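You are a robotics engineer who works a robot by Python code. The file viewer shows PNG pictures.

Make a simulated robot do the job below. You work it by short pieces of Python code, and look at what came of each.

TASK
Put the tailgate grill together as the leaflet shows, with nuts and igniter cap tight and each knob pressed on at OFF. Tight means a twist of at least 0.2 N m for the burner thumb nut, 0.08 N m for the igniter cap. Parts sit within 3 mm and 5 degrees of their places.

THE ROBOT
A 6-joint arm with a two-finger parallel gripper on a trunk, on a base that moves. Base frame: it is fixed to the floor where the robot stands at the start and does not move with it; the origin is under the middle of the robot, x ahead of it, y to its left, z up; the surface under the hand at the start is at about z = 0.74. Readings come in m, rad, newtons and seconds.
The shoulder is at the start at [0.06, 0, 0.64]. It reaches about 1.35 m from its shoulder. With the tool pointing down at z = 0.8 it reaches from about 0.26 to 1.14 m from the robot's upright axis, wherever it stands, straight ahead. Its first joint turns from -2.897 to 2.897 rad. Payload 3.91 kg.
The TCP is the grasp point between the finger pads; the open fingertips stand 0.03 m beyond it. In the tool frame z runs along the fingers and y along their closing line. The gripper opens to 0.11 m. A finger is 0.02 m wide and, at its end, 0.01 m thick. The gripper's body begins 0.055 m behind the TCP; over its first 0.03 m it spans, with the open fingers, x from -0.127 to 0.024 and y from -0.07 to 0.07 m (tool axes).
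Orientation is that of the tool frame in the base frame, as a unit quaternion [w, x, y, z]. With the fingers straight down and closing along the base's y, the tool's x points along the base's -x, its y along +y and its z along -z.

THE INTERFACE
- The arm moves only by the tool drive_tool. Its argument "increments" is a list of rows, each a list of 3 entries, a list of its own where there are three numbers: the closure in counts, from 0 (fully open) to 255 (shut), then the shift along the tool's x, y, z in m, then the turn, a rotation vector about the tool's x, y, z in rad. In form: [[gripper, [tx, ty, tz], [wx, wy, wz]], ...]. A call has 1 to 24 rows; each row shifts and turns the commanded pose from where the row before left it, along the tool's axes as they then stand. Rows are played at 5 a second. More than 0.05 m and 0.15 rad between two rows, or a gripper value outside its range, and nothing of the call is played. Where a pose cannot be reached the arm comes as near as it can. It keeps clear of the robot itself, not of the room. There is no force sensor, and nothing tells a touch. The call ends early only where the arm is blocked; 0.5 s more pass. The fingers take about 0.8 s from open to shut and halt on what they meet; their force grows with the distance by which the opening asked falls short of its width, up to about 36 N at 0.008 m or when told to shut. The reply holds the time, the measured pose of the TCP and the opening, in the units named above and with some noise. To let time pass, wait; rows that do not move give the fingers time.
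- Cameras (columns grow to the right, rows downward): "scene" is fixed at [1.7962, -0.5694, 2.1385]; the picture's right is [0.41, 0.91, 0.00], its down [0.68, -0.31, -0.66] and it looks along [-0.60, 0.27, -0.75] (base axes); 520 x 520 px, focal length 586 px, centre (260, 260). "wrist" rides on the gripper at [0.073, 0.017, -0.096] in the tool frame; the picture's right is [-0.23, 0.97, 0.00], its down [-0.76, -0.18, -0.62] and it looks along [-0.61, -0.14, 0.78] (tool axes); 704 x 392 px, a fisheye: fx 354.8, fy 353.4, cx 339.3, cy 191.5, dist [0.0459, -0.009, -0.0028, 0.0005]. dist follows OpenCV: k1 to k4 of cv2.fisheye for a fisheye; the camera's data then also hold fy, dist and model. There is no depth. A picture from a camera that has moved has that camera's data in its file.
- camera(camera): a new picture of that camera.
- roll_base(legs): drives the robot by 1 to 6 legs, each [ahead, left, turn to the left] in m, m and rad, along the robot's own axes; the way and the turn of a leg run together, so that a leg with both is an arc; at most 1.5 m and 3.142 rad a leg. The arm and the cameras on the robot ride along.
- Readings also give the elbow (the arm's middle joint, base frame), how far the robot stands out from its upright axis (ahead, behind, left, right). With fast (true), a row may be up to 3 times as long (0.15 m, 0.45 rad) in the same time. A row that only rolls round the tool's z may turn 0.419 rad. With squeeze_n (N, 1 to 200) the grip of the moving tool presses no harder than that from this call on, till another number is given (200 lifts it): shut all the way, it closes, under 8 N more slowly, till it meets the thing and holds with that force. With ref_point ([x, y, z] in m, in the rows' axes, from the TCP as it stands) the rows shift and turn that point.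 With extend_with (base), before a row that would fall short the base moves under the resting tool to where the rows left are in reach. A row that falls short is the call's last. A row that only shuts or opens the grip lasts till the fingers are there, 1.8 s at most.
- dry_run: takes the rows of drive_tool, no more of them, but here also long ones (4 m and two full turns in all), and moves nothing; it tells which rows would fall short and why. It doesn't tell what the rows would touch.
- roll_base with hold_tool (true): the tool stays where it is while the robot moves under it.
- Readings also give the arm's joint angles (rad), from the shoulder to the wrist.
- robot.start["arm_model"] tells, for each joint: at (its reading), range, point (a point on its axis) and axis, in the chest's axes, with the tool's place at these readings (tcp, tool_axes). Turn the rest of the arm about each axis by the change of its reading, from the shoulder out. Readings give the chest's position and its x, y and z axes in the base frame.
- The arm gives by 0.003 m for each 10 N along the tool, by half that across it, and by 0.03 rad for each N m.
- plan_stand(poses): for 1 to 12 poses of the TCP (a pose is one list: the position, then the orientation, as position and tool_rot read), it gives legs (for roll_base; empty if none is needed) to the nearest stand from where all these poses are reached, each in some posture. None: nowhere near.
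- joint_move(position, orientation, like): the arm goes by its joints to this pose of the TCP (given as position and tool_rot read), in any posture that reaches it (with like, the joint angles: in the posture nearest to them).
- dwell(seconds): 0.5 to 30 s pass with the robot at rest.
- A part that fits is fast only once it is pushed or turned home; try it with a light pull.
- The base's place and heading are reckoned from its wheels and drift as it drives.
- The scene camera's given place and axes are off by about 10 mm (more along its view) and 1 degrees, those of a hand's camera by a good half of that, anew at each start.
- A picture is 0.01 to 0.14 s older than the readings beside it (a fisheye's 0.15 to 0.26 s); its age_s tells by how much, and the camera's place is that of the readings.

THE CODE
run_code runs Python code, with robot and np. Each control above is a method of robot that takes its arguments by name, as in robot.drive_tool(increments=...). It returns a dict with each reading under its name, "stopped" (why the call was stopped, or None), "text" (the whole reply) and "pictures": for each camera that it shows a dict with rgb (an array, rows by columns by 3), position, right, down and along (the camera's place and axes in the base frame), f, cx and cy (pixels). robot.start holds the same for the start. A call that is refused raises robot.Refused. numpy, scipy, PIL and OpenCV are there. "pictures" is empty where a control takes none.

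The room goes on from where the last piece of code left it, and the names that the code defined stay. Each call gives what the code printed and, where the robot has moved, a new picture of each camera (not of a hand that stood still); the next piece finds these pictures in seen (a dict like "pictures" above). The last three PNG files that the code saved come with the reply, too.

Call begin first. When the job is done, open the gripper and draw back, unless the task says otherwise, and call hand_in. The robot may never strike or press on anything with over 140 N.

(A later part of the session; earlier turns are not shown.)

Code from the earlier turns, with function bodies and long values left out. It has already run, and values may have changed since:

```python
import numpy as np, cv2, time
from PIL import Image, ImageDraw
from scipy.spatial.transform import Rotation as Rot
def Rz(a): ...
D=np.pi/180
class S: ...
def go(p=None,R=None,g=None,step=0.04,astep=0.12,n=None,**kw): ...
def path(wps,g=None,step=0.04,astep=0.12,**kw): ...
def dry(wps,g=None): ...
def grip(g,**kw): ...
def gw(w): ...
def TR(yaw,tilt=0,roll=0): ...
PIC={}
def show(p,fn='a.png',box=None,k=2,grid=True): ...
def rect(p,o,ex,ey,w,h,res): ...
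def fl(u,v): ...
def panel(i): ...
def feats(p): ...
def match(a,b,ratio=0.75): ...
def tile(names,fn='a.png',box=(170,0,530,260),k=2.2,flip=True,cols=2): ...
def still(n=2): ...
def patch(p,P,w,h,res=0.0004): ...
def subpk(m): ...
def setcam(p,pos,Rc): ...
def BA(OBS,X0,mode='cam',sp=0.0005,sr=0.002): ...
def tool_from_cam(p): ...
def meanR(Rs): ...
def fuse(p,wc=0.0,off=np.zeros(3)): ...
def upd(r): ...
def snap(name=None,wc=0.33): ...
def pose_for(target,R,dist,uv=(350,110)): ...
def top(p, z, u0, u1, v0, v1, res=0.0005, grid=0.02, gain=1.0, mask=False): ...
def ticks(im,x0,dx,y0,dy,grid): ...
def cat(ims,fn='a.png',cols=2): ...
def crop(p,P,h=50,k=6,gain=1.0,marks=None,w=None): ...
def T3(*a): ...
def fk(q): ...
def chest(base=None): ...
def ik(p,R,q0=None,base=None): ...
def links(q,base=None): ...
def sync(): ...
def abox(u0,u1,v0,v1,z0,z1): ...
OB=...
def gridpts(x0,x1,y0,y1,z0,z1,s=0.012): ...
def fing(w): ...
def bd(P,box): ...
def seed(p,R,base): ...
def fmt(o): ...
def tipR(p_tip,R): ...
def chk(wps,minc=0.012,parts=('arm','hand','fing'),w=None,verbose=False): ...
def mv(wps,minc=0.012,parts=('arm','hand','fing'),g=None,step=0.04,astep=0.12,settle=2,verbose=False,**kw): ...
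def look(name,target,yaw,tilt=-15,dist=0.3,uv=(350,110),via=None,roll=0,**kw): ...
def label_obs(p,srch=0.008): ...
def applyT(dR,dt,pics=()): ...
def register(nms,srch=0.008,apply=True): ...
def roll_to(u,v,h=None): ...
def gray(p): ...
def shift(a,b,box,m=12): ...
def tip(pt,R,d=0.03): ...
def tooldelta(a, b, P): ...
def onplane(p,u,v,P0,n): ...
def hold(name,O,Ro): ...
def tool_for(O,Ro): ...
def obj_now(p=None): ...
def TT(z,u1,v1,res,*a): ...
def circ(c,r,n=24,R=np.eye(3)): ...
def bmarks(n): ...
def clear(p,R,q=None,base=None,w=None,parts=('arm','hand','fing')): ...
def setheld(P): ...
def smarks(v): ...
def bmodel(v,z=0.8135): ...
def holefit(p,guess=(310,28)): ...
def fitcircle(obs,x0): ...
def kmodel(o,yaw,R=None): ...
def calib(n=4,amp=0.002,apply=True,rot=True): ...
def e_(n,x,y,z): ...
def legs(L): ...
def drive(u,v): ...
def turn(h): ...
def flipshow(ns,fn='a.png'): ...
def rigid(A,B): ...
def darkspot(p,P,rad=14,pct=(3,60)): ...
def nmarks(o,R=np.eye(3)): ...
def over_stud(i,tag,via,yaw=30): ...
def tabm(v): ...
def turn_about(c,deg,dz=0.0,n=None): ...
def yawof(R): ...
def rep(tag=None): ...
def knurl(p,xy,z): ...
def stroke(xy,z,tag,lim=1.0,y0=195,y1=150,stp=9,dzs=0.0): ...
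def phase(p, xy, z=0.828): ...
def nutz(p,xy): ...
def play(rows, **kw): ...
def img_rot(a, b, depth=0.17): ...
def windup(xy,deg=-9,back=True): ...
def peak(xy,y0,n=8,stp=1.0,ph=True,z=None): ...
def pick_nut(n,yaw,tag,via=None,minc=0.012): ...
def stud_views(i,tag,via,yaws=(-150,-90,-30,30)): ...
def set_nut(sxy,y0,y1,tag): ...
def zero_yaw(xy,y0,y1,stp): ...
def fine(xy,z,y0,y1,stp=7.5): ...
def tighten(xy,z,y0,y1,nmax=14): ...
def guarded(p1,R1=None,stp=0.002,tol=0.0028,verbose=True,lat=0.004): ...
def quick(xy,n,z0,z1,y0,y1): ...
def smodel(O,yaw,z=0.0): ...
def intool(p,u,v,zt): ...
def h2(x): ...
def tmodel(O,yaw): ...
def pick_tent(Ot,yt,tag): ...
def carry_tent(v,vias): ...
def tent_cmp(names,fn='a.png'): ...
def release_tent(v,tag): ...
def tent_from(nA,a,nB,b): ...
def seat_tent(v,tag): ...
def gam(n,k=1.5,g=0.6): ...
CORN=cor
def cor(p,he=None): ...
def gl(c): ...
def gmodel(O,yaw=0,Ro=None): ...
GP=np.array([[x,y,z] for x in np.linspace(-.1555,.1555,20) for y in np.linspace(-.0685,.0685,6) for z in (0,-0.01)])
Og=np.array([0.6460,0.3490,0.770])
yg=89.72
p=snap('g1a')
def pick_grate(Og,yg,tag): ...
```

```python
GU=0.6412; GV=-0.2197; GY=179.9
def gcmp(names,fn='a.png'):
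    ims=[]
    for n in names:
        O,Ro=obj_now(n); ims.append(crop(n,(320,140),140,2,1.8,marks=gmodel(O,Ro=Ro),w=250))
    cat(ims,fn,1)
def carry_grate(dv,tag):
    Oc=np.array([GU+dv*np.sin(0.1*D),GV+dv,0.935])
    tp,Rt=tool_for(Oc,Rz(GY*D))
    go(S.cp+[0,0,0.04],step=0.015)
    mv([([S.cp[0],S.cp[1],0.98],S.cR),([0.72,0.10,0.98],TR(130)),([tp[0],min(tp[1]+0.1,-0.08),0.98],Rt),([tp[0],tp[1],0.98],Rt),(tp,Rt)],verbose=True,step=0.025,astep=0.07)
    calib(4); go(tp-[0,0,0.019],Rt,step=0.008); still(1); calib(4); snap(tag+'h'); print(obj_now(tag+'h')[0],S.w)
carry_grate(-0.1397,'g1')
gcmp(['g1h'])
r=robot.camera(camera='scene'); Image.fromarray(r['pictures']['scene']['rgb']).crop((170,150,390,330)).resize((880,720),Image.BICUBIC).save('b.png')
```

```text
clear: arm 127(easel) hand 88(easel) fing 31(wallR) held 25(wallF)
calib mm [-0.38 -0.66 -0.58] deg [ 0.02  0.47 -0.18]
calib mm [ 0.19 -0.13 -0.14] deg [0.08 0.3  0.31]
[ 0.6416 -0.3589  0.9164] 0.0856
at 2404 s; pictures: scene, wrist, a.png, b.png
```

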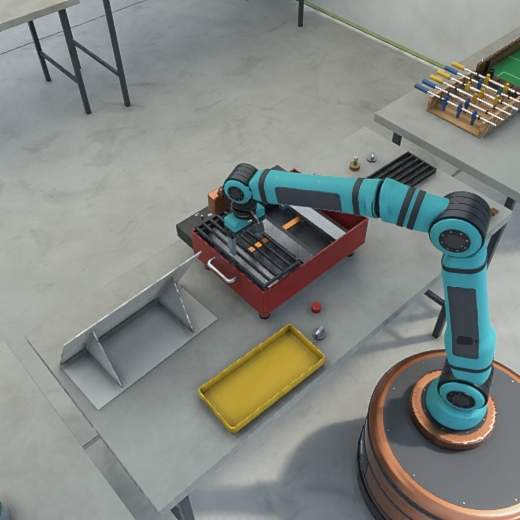

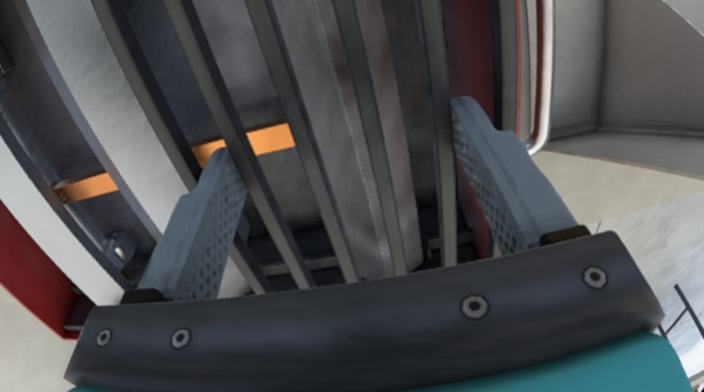

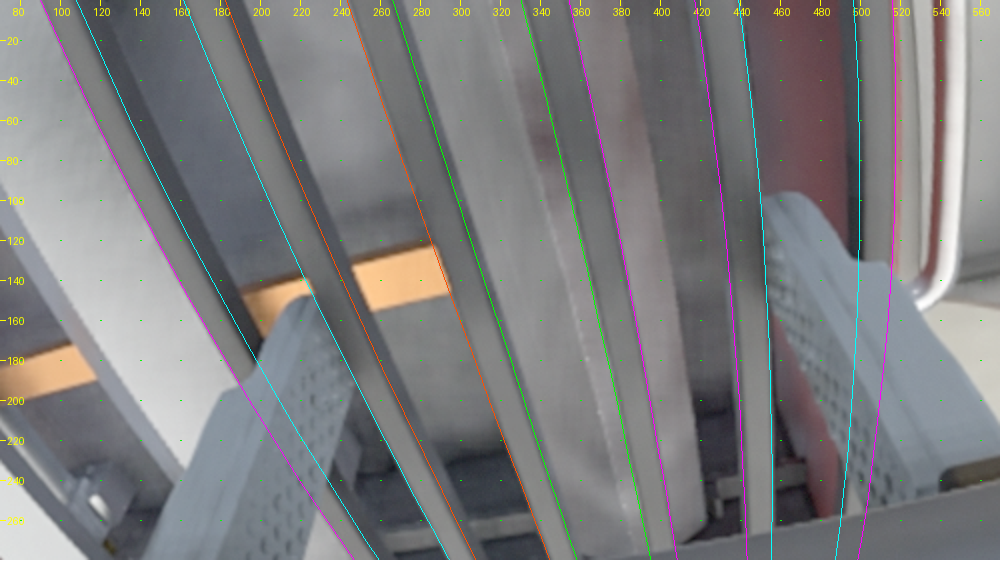

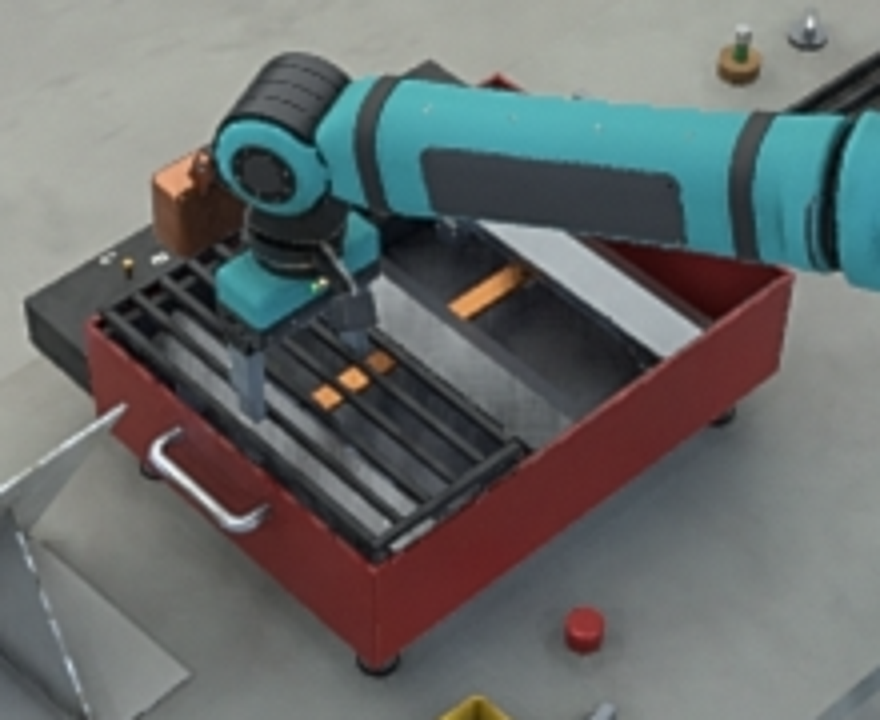

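```python
go(S.cp,Rz(-0.15*D)@S.cR)
hit=guarded(S.cp-[0,0,0.0215],stp=0.002,tol=0.0019); snap('g1j'); print(hit,obj_now('g1j')[0])
gcmp(['g1j'])
```

```text
cmd 641.0 -359.4 934.5 | err -0.0 1.7 0.0 | rot -0.12 -0.18 -0.10 | w 85.6
cmd 641.0 -359.4 932.6 | err 1.0 -0.1 -0.1 | rot -0.13 -0.21 -0.09 | w 85.6
cmd 641.0 -359.4 930.6 | err 0.6 0.8 -0.2 | rot -0.12 -0.19 -0.09 | w 85.6
cmd 641.0 -359.4 928.7 | err -0.6 -1.0 0.1 | rot -0.13 -0.17 -0.05 | w 85.6
cmd 641.0 -359.4 926.7 | err -0.8 1.1 0.8 | rot -0.15 -0.19 -0.08 | w 85.6
cmd 641.0 -359.4 924.8 | err -0.1 1.5 0.7 | rot -0.13 -0.20 -0.08 | w 85.6
cmd 641.0 -359.4 922.8 | err 0.2 0.0 0.3 | rot -0.18 -0.22 -0.09 | w 85.6
cmd 641.0 -359.4 920.9 | err 0.9 0.4 -0.3 | rot -0.08 -0.17 -0.06 | w 85.6
cmd 641.0 -359.4 918.9 | err 0.4 0.2 -0.0 | rot -0.15 -0.22 -0.10 | w 85.6
cmd 641.0 -359.4 917.0 | err 0.4 0.8 1.5 | rot -0.30 -0.14 -0.07 | w 85.6
cmd 641.0 -359.4 915.0 | err 0.3 0.5 3.4 | rot -0.32 -0.25 -0.17 | w 85.7
True [ 0.6413 -0.359   0.898 ]
at 2414 s; pictures: scene, wrist, a.png
```

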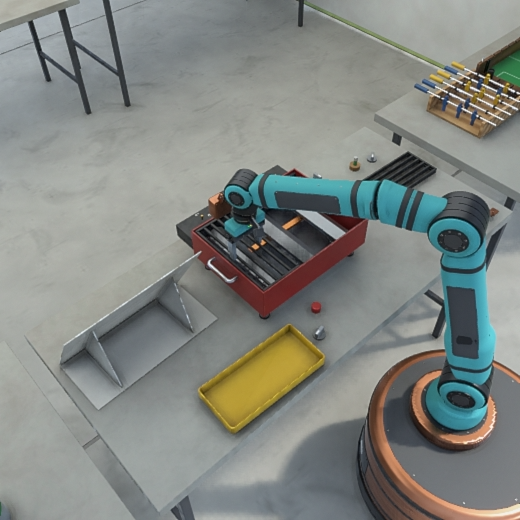

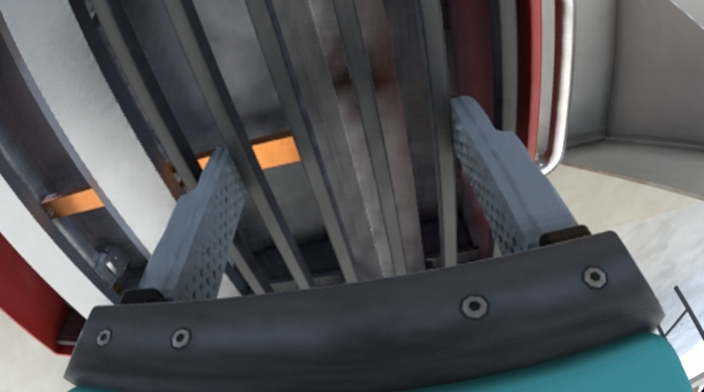

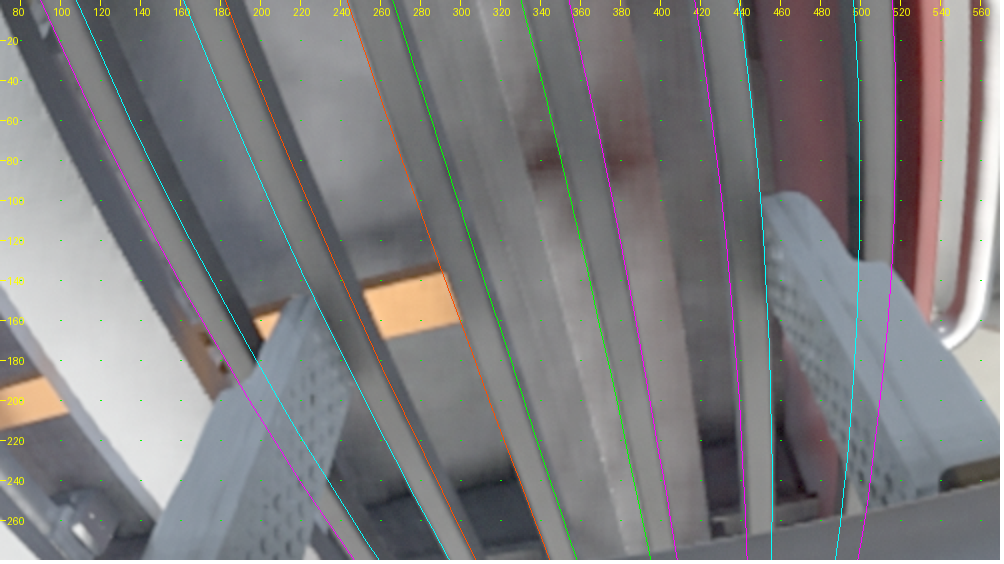

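```python
def release_grate(dv,tag):
    v=GV+dv
    go(S.cp+[0,0,0.002]); grip(gw(0.094)); still(3); S.held=None; print(S.w)
    go(S.cp+[0,0,0.016],step=0.006); go(S.cp+[0,0,0.06],step=0.02); still(1)
    OB['G'+tag]=abox(0.485,0.797,v-0.069,v+0.069,0.888,0.898)
    look(tag+'F',[0.49,v,0.898],180,-12,0.23,(350,70),verbose=True,g=0)
    look(tag+'B',[0.792,v,0.898],180,-20,0.23,(350,70),verbose=True)
    cat([top(tag+'B',0.899,0.765,0.815,v-0.09,v+0.09,0.00015,grid=0.01,gain=1.6),top(tag+'F',0.899,0.468,0.518,v-0.09,v+0.09,0.00015,grid=0.01,gain=1.6)],'a.png',1)
release_grate(-0.1397,'g1')
```

```text
0.0947
clear: arm 82(table) hand 105(easel) fing 67(wallR)
clear: arm 93(table) hand 111(easel) fing 85(wallR)
at 2423 s; pictures: scene, wrist, a.png
```

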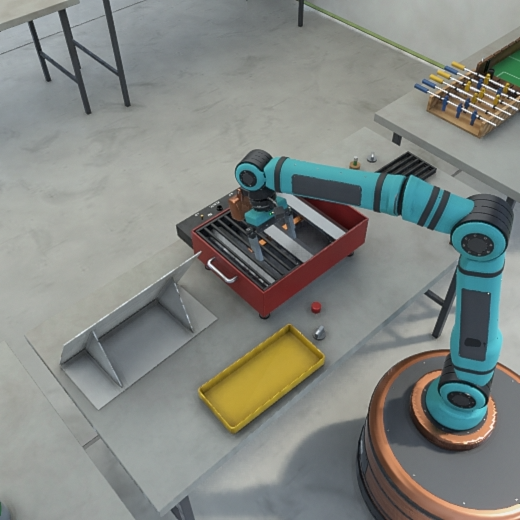

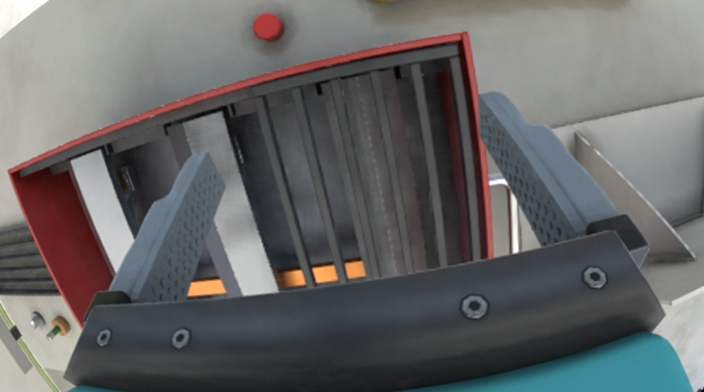

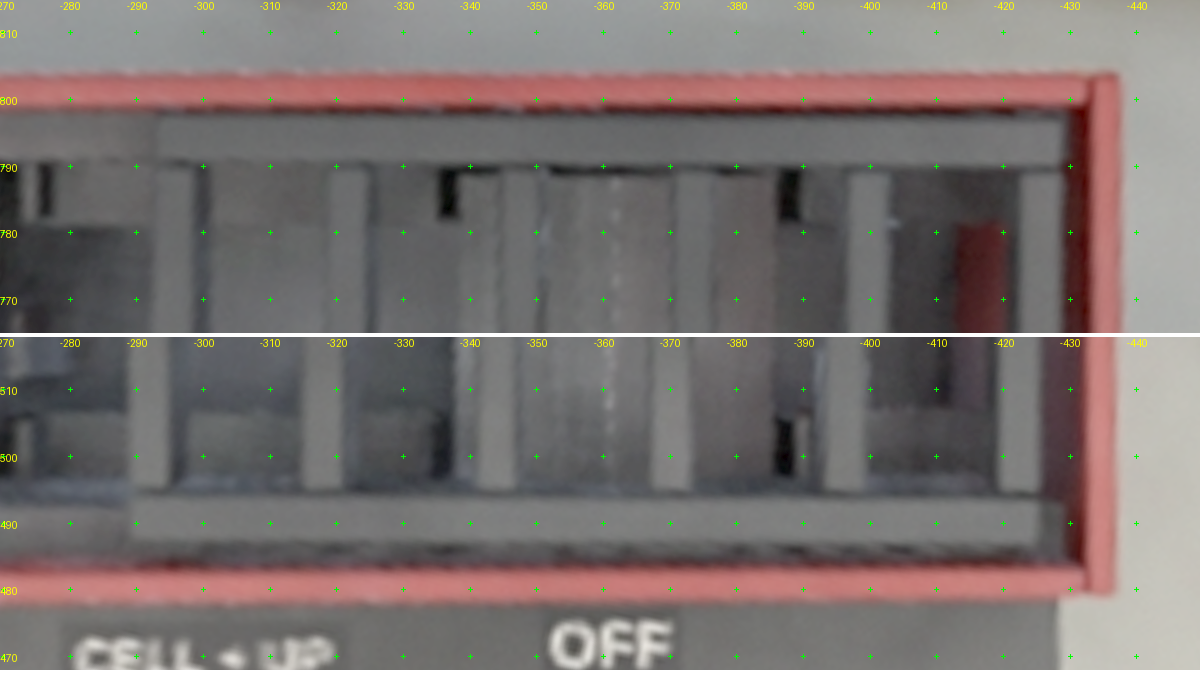

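```python
cat([top(n,0.899,0.56,0.72,-0.445,-0.28,0.00025,grid=0.01,gain=1.8) for n in ['g1j','g1B']],'a.png',2)
print(yawof(PIC['g1j']['fR']),yawof(PIC['g1h']['fR']))
```

```text
179.58461778181163 179.66876050514344
at 2423 s; pictures: a.png
```

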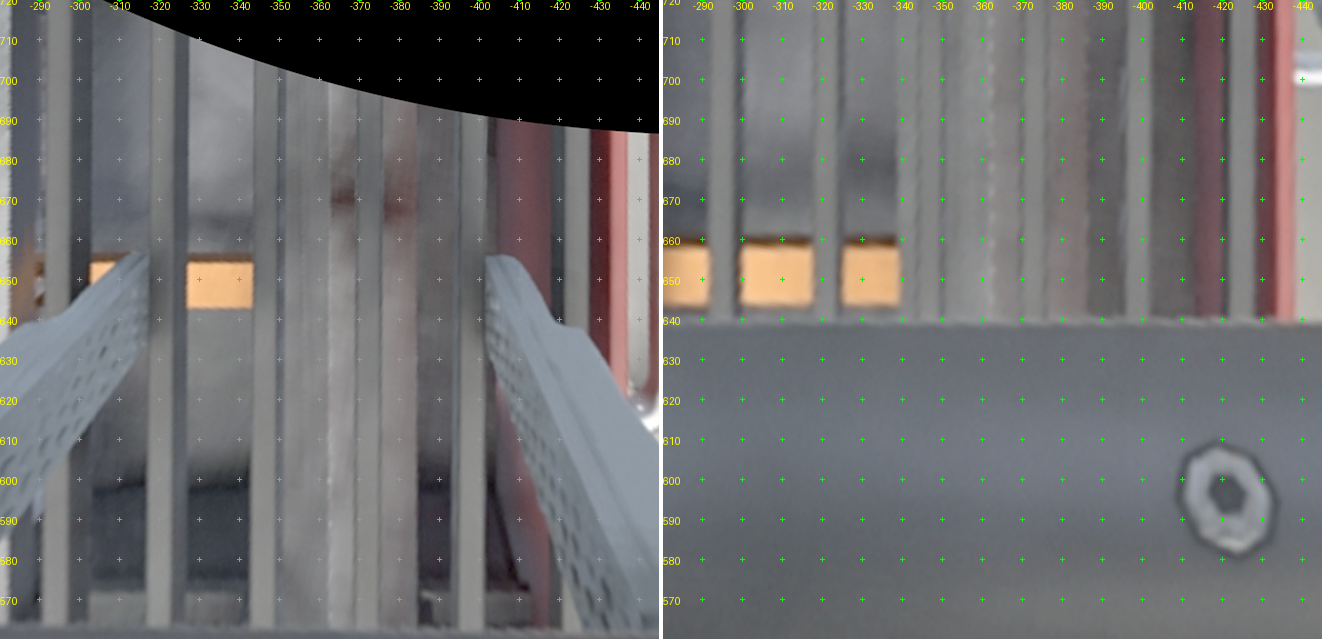

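```python
def meas(n=4,amp=0.001):
    p0=S.cp.copy(); E=[];Y=[]
    for i in range(n):
        go(p0+[0,0,amp*(i%2==0)]); still(1); snap(); E.append(S.mp-S.cp); Y.append(yawof(S.mR))
    return p0+np.mean(E,0),np.mean(Y)
def adjust_grate(O0,y0,dO,dy,tag):
    Rg=TR(y0); zt=0.898+0.0205
    OB.pop('G'+tag,None)
    mv([([O0[0],O0[1],0.97],Rg),([O0[0],O0[1],0.945],Rg)],g=gw(0.094),verbose=True); go([O0[0],O0[1],zt+0.013],step=0.01); calib(4)
    hit=guarded([O0[0],O0[1],zt],stp=0.0045,tol=0.002); assert not hit
    grip(255); still(3); print(S.w)
    go(S.cp+[0,0,0.002]); a,ya_=meas(); print(a,ya_)
    go(S.cp+[dO[0],dO[1],0],Rz(dy*D)@S.cR); b,yb_=meas(); print(b,yb_,(b-a)*1000,yb_-ya_)
    go(S.cp-[0,0,0.0025]); still(2); snap(tag+'k'); print(S.mp-S.cp)
    go(S.cp-[0,0,0.0015]); still(1)
adjust_grate([0.6422,-0.3587],179.3,[-0.001,-0.0012],0.6,'g1')
release_grate(-0.14,'g1')
```

```text
clear: arm 123(easel) hand 87(easel) fing 16(wallR)
calib mm [-0.05  0.17  0.36] deg [ 0.02 -0.13  0.21]
cmd 642.3 -358.8 927.2 | err 0.5 -0.2 0.2 | rot -0.03 -0.18 0.19 | w 94.3
cmd 642.2 -358.7 922.8 | err -0.3 0.4 -0.0 | rot 0.03 -0.12 0.19 | w 94.3
cmd 642.2 -358.7 918.5 | err 0.1 0.4 -0.1 | rot 0.03 -0.20 0.24 | w 94.3
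0.0857
[ 0.6425 -0.3585  0.9178] 179.57064465307005
[ 0.641  -0.3593  0.9181] 179.92277062678386 [-1.4689 -0.7351  0.3007] 0.35212597371381094
[-0.0003  0.0006 -0.0005]
0.0945
clear: arm 82(table) hand 105(easel) fing 68(wallR)
clear: arm 93(table) hand 110(easel) fing 85(wallR)
at 2452 s; pictures: scene, wrist, a.png
```

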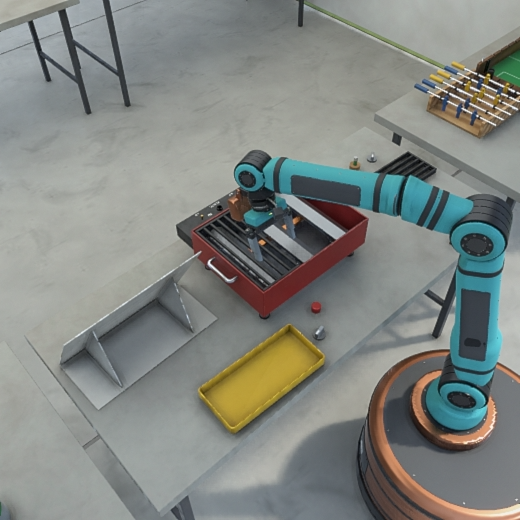

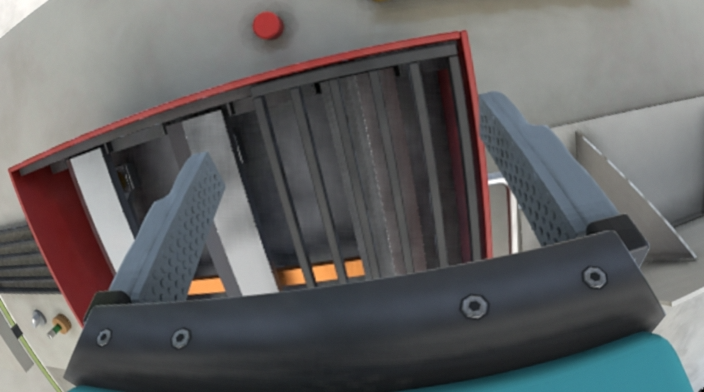

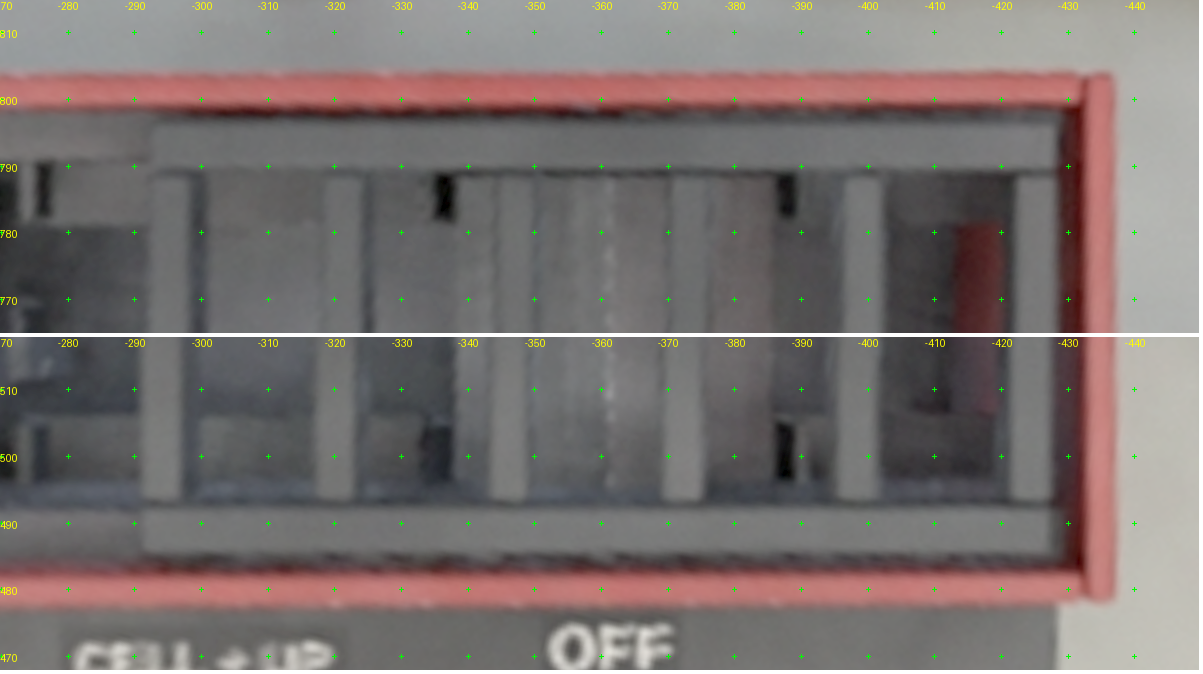

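```python
def survey_grate(tag,z):
    mv([([0.72,-0.2,1.03],TR(170,-15)),([0.66,0.22,1.0],TR(100,-15))],verbose=True)
    look(tag+'1',[0.645,0.20,z],90,-20,0.22,(350,70),verbose=True)
    look(tag+'2',[0.645,0.50,z],90,-18,0.22,(350,70),verbose=True)
    cat([top(tag+'2',z,0.56,0.73,0.47,0.52,0.00015,grid=0.01,gain=1.8),top(tag+'1',z,0.56,0.73,0.18,0.23,0.00015,grid=0.01,gain=1.8)],'a.png',2)
survey_grate('X2_',0.760)
```

```text
clear: arm 155(table) hand 120(Gg1) fing 81(wallL)
clear: arm 146(table) hand 95(grates) fing 65(grates)
clear: arm 109(table) hand 69(tabL) fing 38(tabL)
at 2462 s; pictures: scene, wrist, a.png
```

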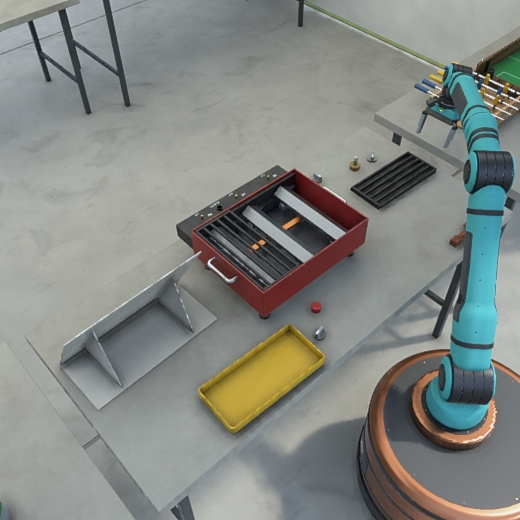

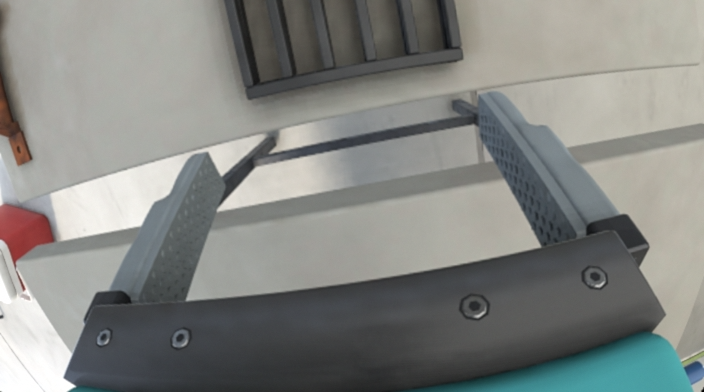

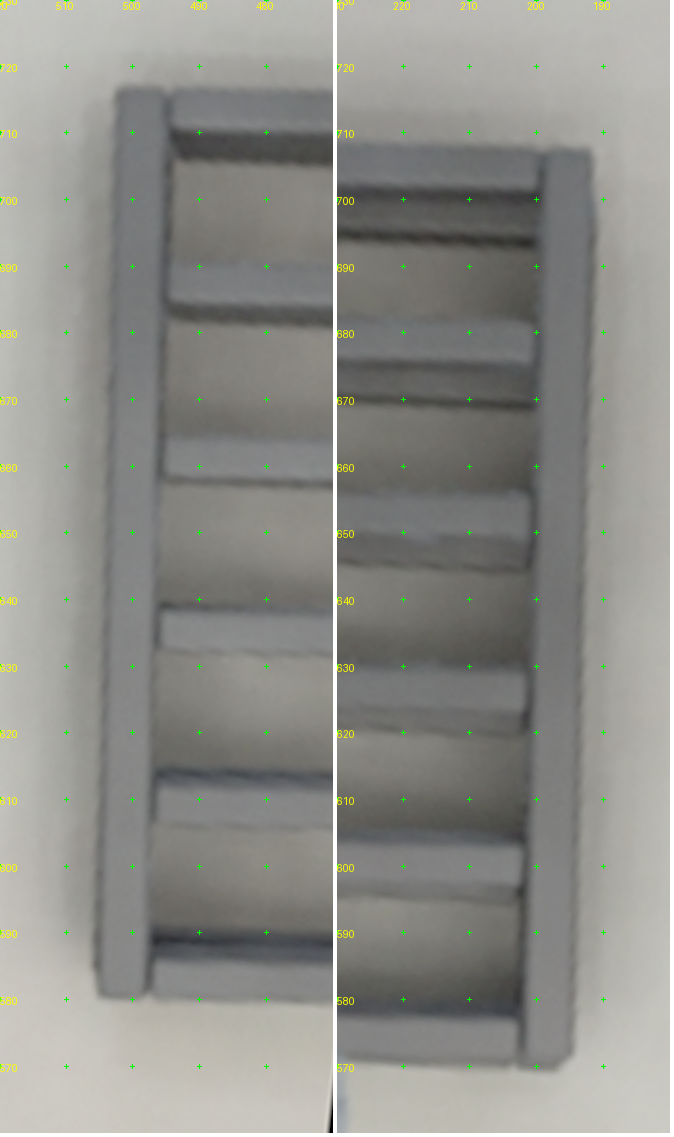

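```python
OB['grates']=abox(0.565,0.717,0.19,0.506,0.74,0.761)
Og=np.array([0.64395,0.3483,0.760]); yg=88.3
mv([([Og[0],Og[1],0.90],TR(yg)),([Og[0],Og[1],0.81],TR(yg))],g=gw(0.094),verbose=True)
calib(4); p=snap('g2a'); print(S.w)
cat([crop(p,(330,140),140,2,1.8,marks=gmodel(Og,yg),w=240)],'b.png',1)
pick_grate(Og,yg,'g2')
```

```text
clear: arm 115(table) hand 76(tabL) fing 19(grates)
calib mm [ 2.01  0.72 -0.38] deg [-0.16 -0.35 -0.2 ]
0.0939
calib mm [ 0.22 -0.4   0.34] deg [ 0.19 -0.02 -0.25]
cmd 644.0 348.3 790.3 | err 0.1 1.2 0.4 | rot 0.08 -0.14 0.21 | w 93.9
cmd 644.0 348.3 787.1 | err -0.2 0.4 0.0 | rot 0.09 -0.09 0.22 | w 93.9
cmd 643.9 348.3 783.8 | err -1.0 0.6 0.3 | rot 0.13 -0.16 0.17 | w 93.9
cmd 643.9 348.3 780.5 | err -0.2 0.8 1.0 | rot 0.12 -0.14 0.19 | w 93.9
False
0.0851
[0.0002 0.0006 0.0004]
0.085 [ 0.0007  0.0003 -0.0002] [ 0.0213 -0.1646  0.273 ]
at 2481 s; pictures: scene, wrist, b.png, a.png
```

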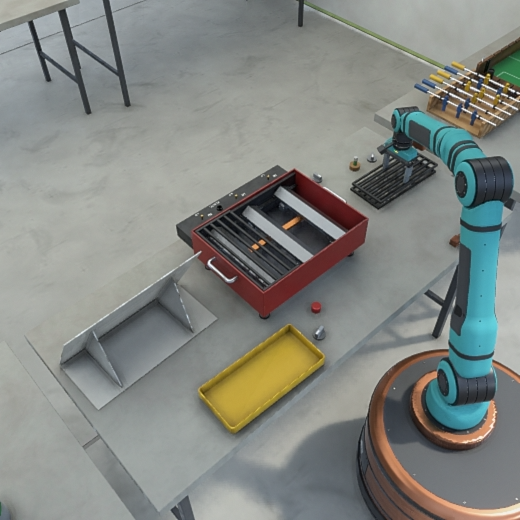

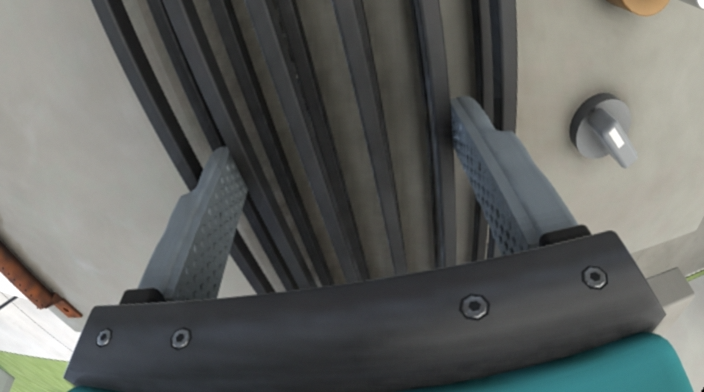

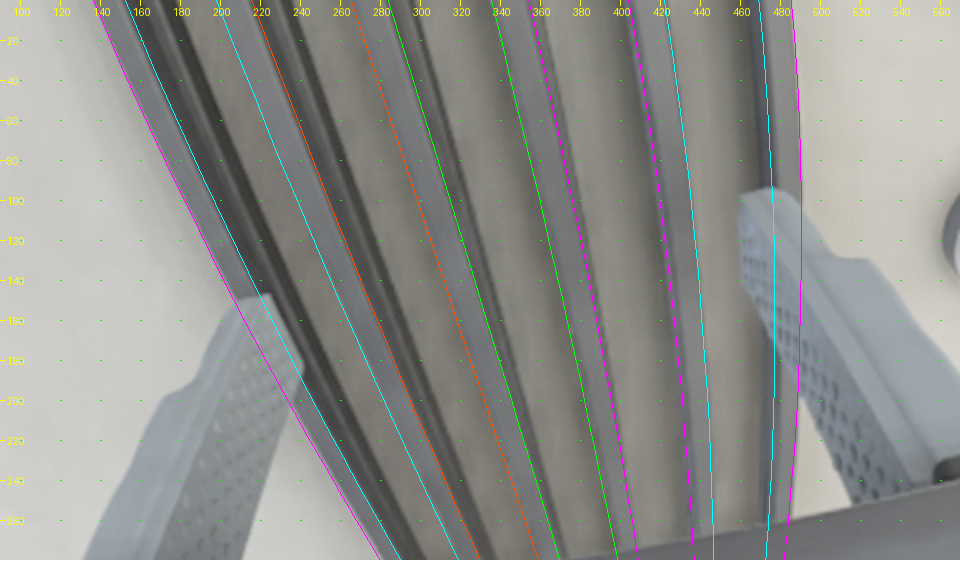

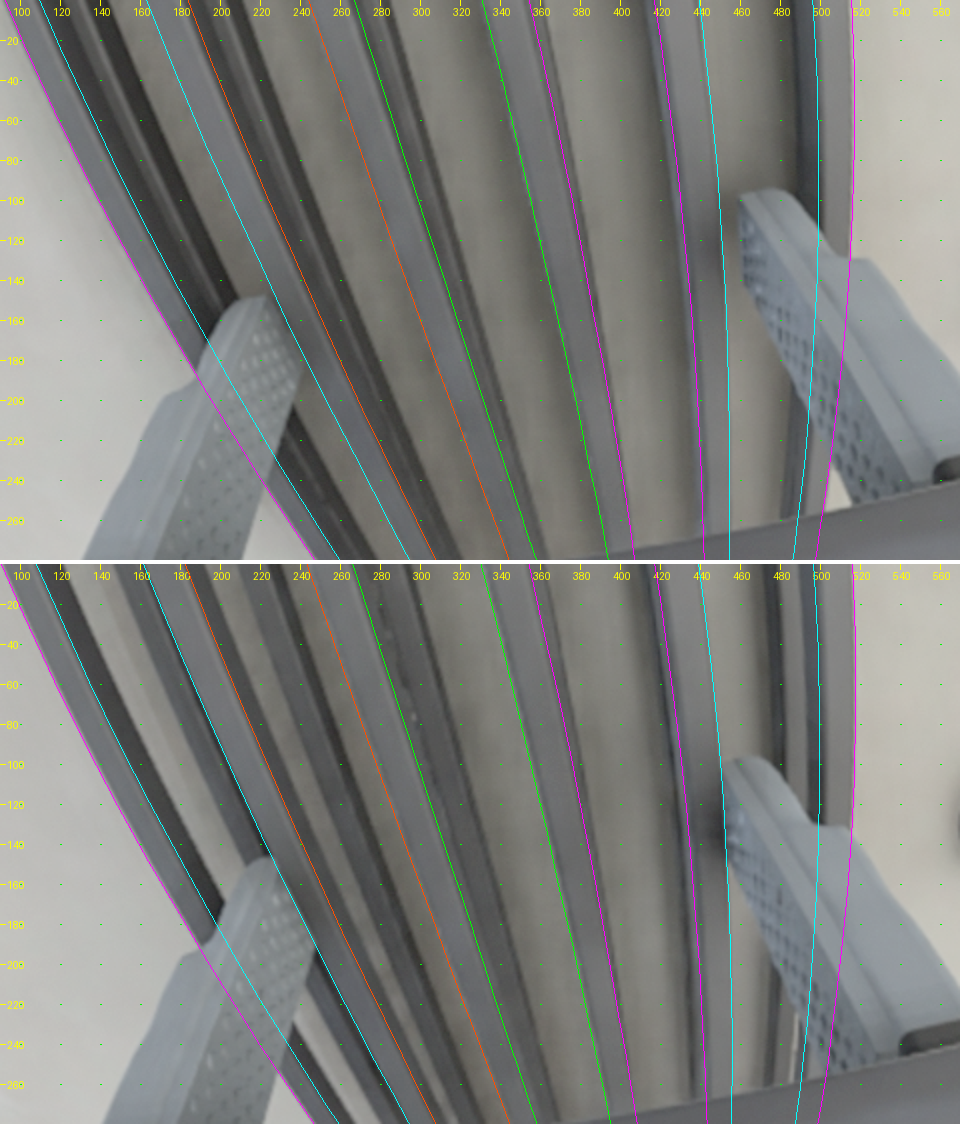

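```python
GY=180.1
def set_yaw(y):
    for i in range(3):
        a,ym=meas(2); print('yaw',ym)
        if abs(ym-y)<0.13: break
        go(S.cp,Rz((y-ym)*0.7*D)@S.cR); still(1)
carry_grate(-0.0002,'g2'); set_yaw(180.1)
hit=guarded(S.cp-[0,0,0.0205],stp=0.002,tol=0.0019); snap('g2j'); print(hit,obj_now('g2j')[0],yawof(S.mR))
gcmp(['g2j'],'b.png')
```

```text
clear: arm 141(table) hand 104(wallF) fing 33(Gg1) held 25(wallF)
calib mm [ 0.22 -0.28 -0.29] deg [ 0.07  0.05 -0.12]
calib mm [ 0.03  0.51 -0.52] deg [0.06 0.1  0.35]
[ 0.6419 -0.2198  0.9164] 0.085
yaw 180.45736772275046
yaw 179.96747951448387
yaw 179.96747951448387
cmd 641.3 -219.9 934.6 | err 0.2 -0.1 -0.1 | rot 0.10 -0.05 -0.21 | w 85.0
cmd 641.3 -219.9 932.8 | err -0.9 0.4 1.1 | rot 0.11 -0.02 -0.20 | w 85.0
cmd 641.3 -219.9 930.9 | err 1.2 -0.8 -0.2 | rot 0.11 -0.04 -0.18 | w 85.0
cmd 641.3 -219.9 929.0 | err 0.5 -0.3 0.8 | rot 0.12 -0.06 -0.27 | w 85.0
cmd 641.3 -219.9 927.2 | err 1.3 -0.3 0.1 | rot 0.14 -0.01 -0.23 | w 85.0
cmd 641.3 -219.9 925.3 | err 0.6 0.2 0.5 | rot 0.08 -0.04 -0.21 | w 85.0
cmd 641.3 -219.9 923.5 | err 0.7 -0.2 0.3 | rot 0.11 0.05 -0.21 | w 85.0
cmd 641.3 -219.9 921.6 | err -0.1 -1.2 1.1 | rot 0.08 -0.03 -0.18 | w 85.0
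cmd 641.3 -219.9 919.7 | err -0.2 -0.8 -0.8 | rot 0.10 -0.11 -0.23 | w 85.0
cmd 641.3 -219.9 917.9 | err 0.4 -0.9 0.8 | rot -0.00 0.02 -0.18 | w 85.0
cmd 641.3 -219.9 916.0 | err 0.7 -0.2 2.4 | rot -0.09 0.03 -0.23 | w 85.0
True [ 0.6417 -0.2201  0.8971] 179.91823029883238
at 2517 s; pictures: scene, wrist, b.png
```

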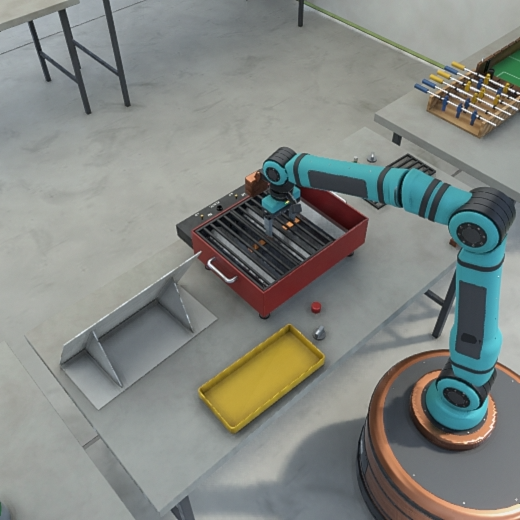

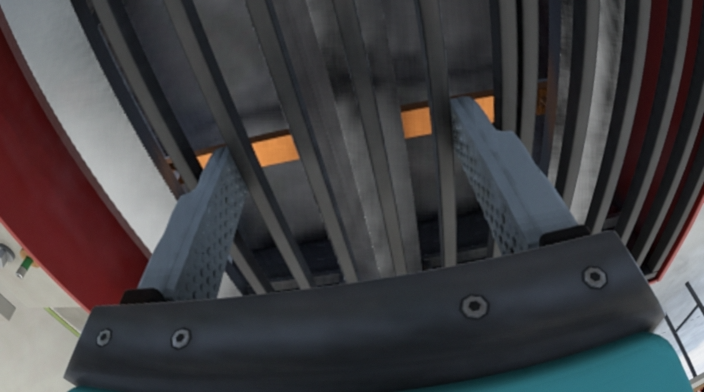

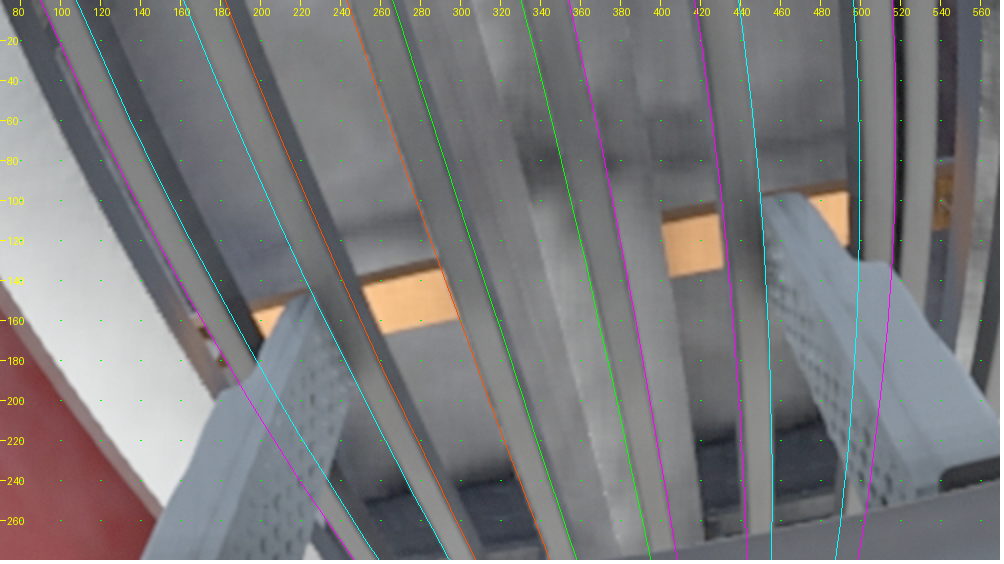

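```python
go(S.cp-[0,0,0.0008]); release_grate(0.0,'g2')
import shutil; shutil.copy('a.png','b.png')
survey_grate('X3_',0.750)
```

```text
0.0944
clear: arm 95(table) hand 137(wallF) fing 69(Gg2)
clear: arm 106(table) hand 116(Gg2) fing 86(Gg2)
clear: arm 155(table) hand 129(Gg2) fing 81(wallL)
clear: arm 146(table) hand 95(grates) fing 65(grates)
clear: arm 109(table) hand 59(tabL) fing 28(tabL)
at 2536 s; pictures: scene, wrist, b.png, a.png
```

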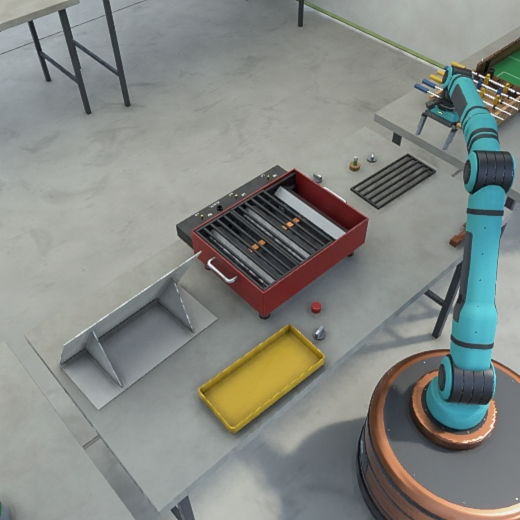

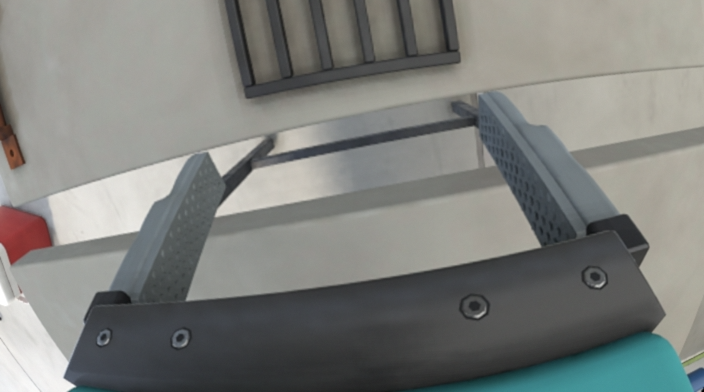

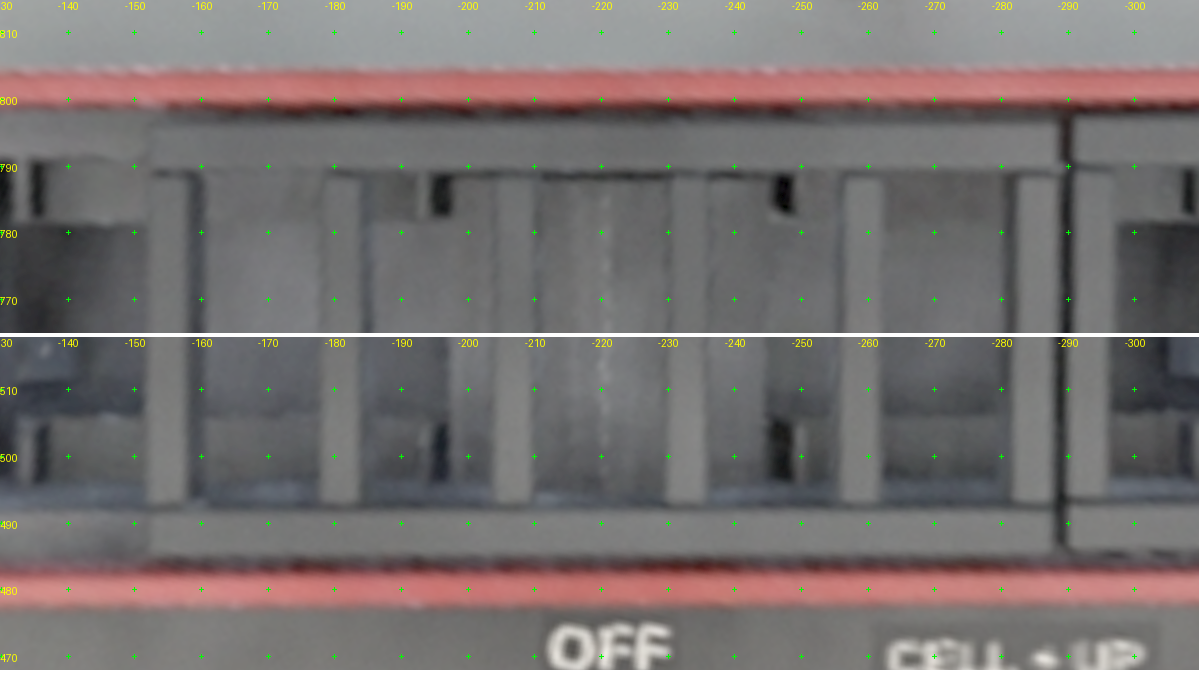

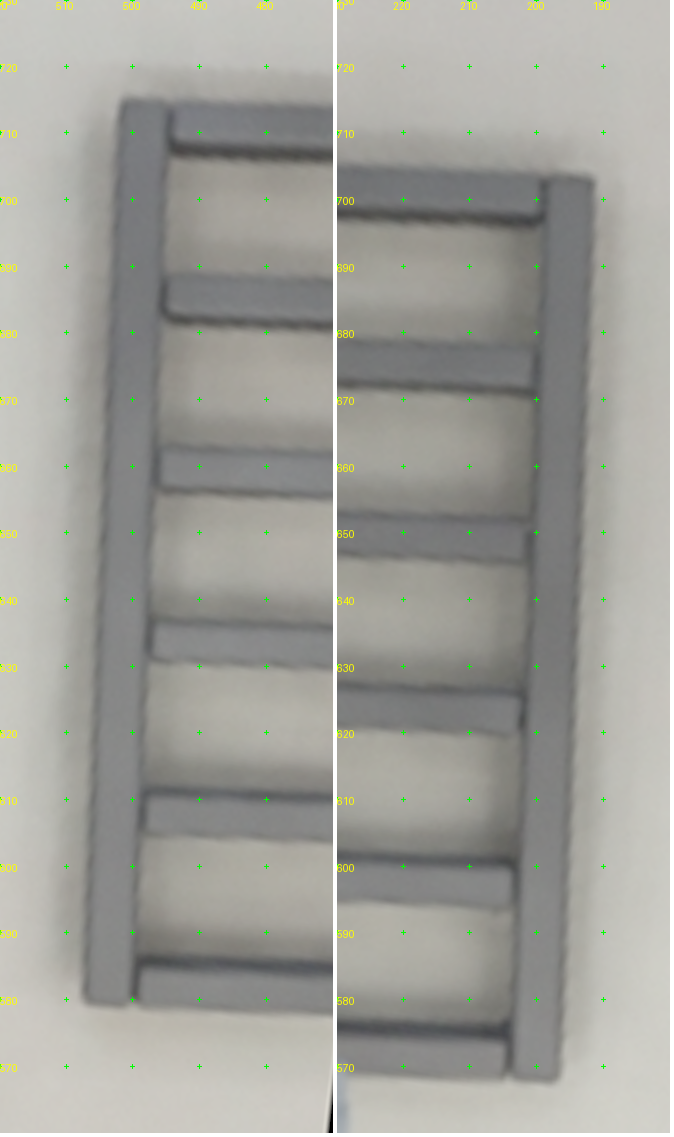

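```python
OB['grates']=abox(0.565,0.717,0.19,0.508,0.74,0.751)
Og=np.array([0.6416,0.3488,0.750]); yg=87.85
mv([([Og[0],Og[1],0.90],TR(yg)),([Og[0],Og[1],0.80],TR(yg))],g=gw(0.094),verbose=True)
calib(4); p=snap('g3a'); print(S.w)
cat([crop(p,(330,140),140,2,1.8,marks=gmodel(Og,yg),w=240)],'b.png',1)
pick_grate(Og+[0,0,0.0003],yg,'g3')
```

```text
clear: arm 114(table) hand 69(tabL) fing 19(grates)
calib mm [ 0.15 -0.23  0.45] deg [ 0.01 -0.12  0.09]
0.0941
calib mm [ 1.01 -0.21  0.07] deg [-0.04 -0.15  0.08]
cmd 641.6 348.8 780.6 | err -1.3 -0.4 -0.5 | rot -0.04 -0.14 0.11 | w 94.1
cmd 641.6 348.8 777.3 | err 0.2 0.4 0.2 | rot 0.03 -0.15 0.12 | w 94.1
cmd 641.6 348.8 774.1 | err -1.1 0.6 -0.4 | rot -0.00 -0.16 0.11 | w 94.1
cmd 641.6 348.8 770.8 | err 0.3 -0.3 -0.8 | rot 0.01 -0.17 0.12 | w 94.1
False
0.0854
[ 0.0008 -0.0002 -0.0014]
0.0853 [-0.0001  0.0003 -0.    ] [-0.2094 -0.2423  0.1084]
at 2556 s; pictures: scene, wrist, b.png, a.png
```

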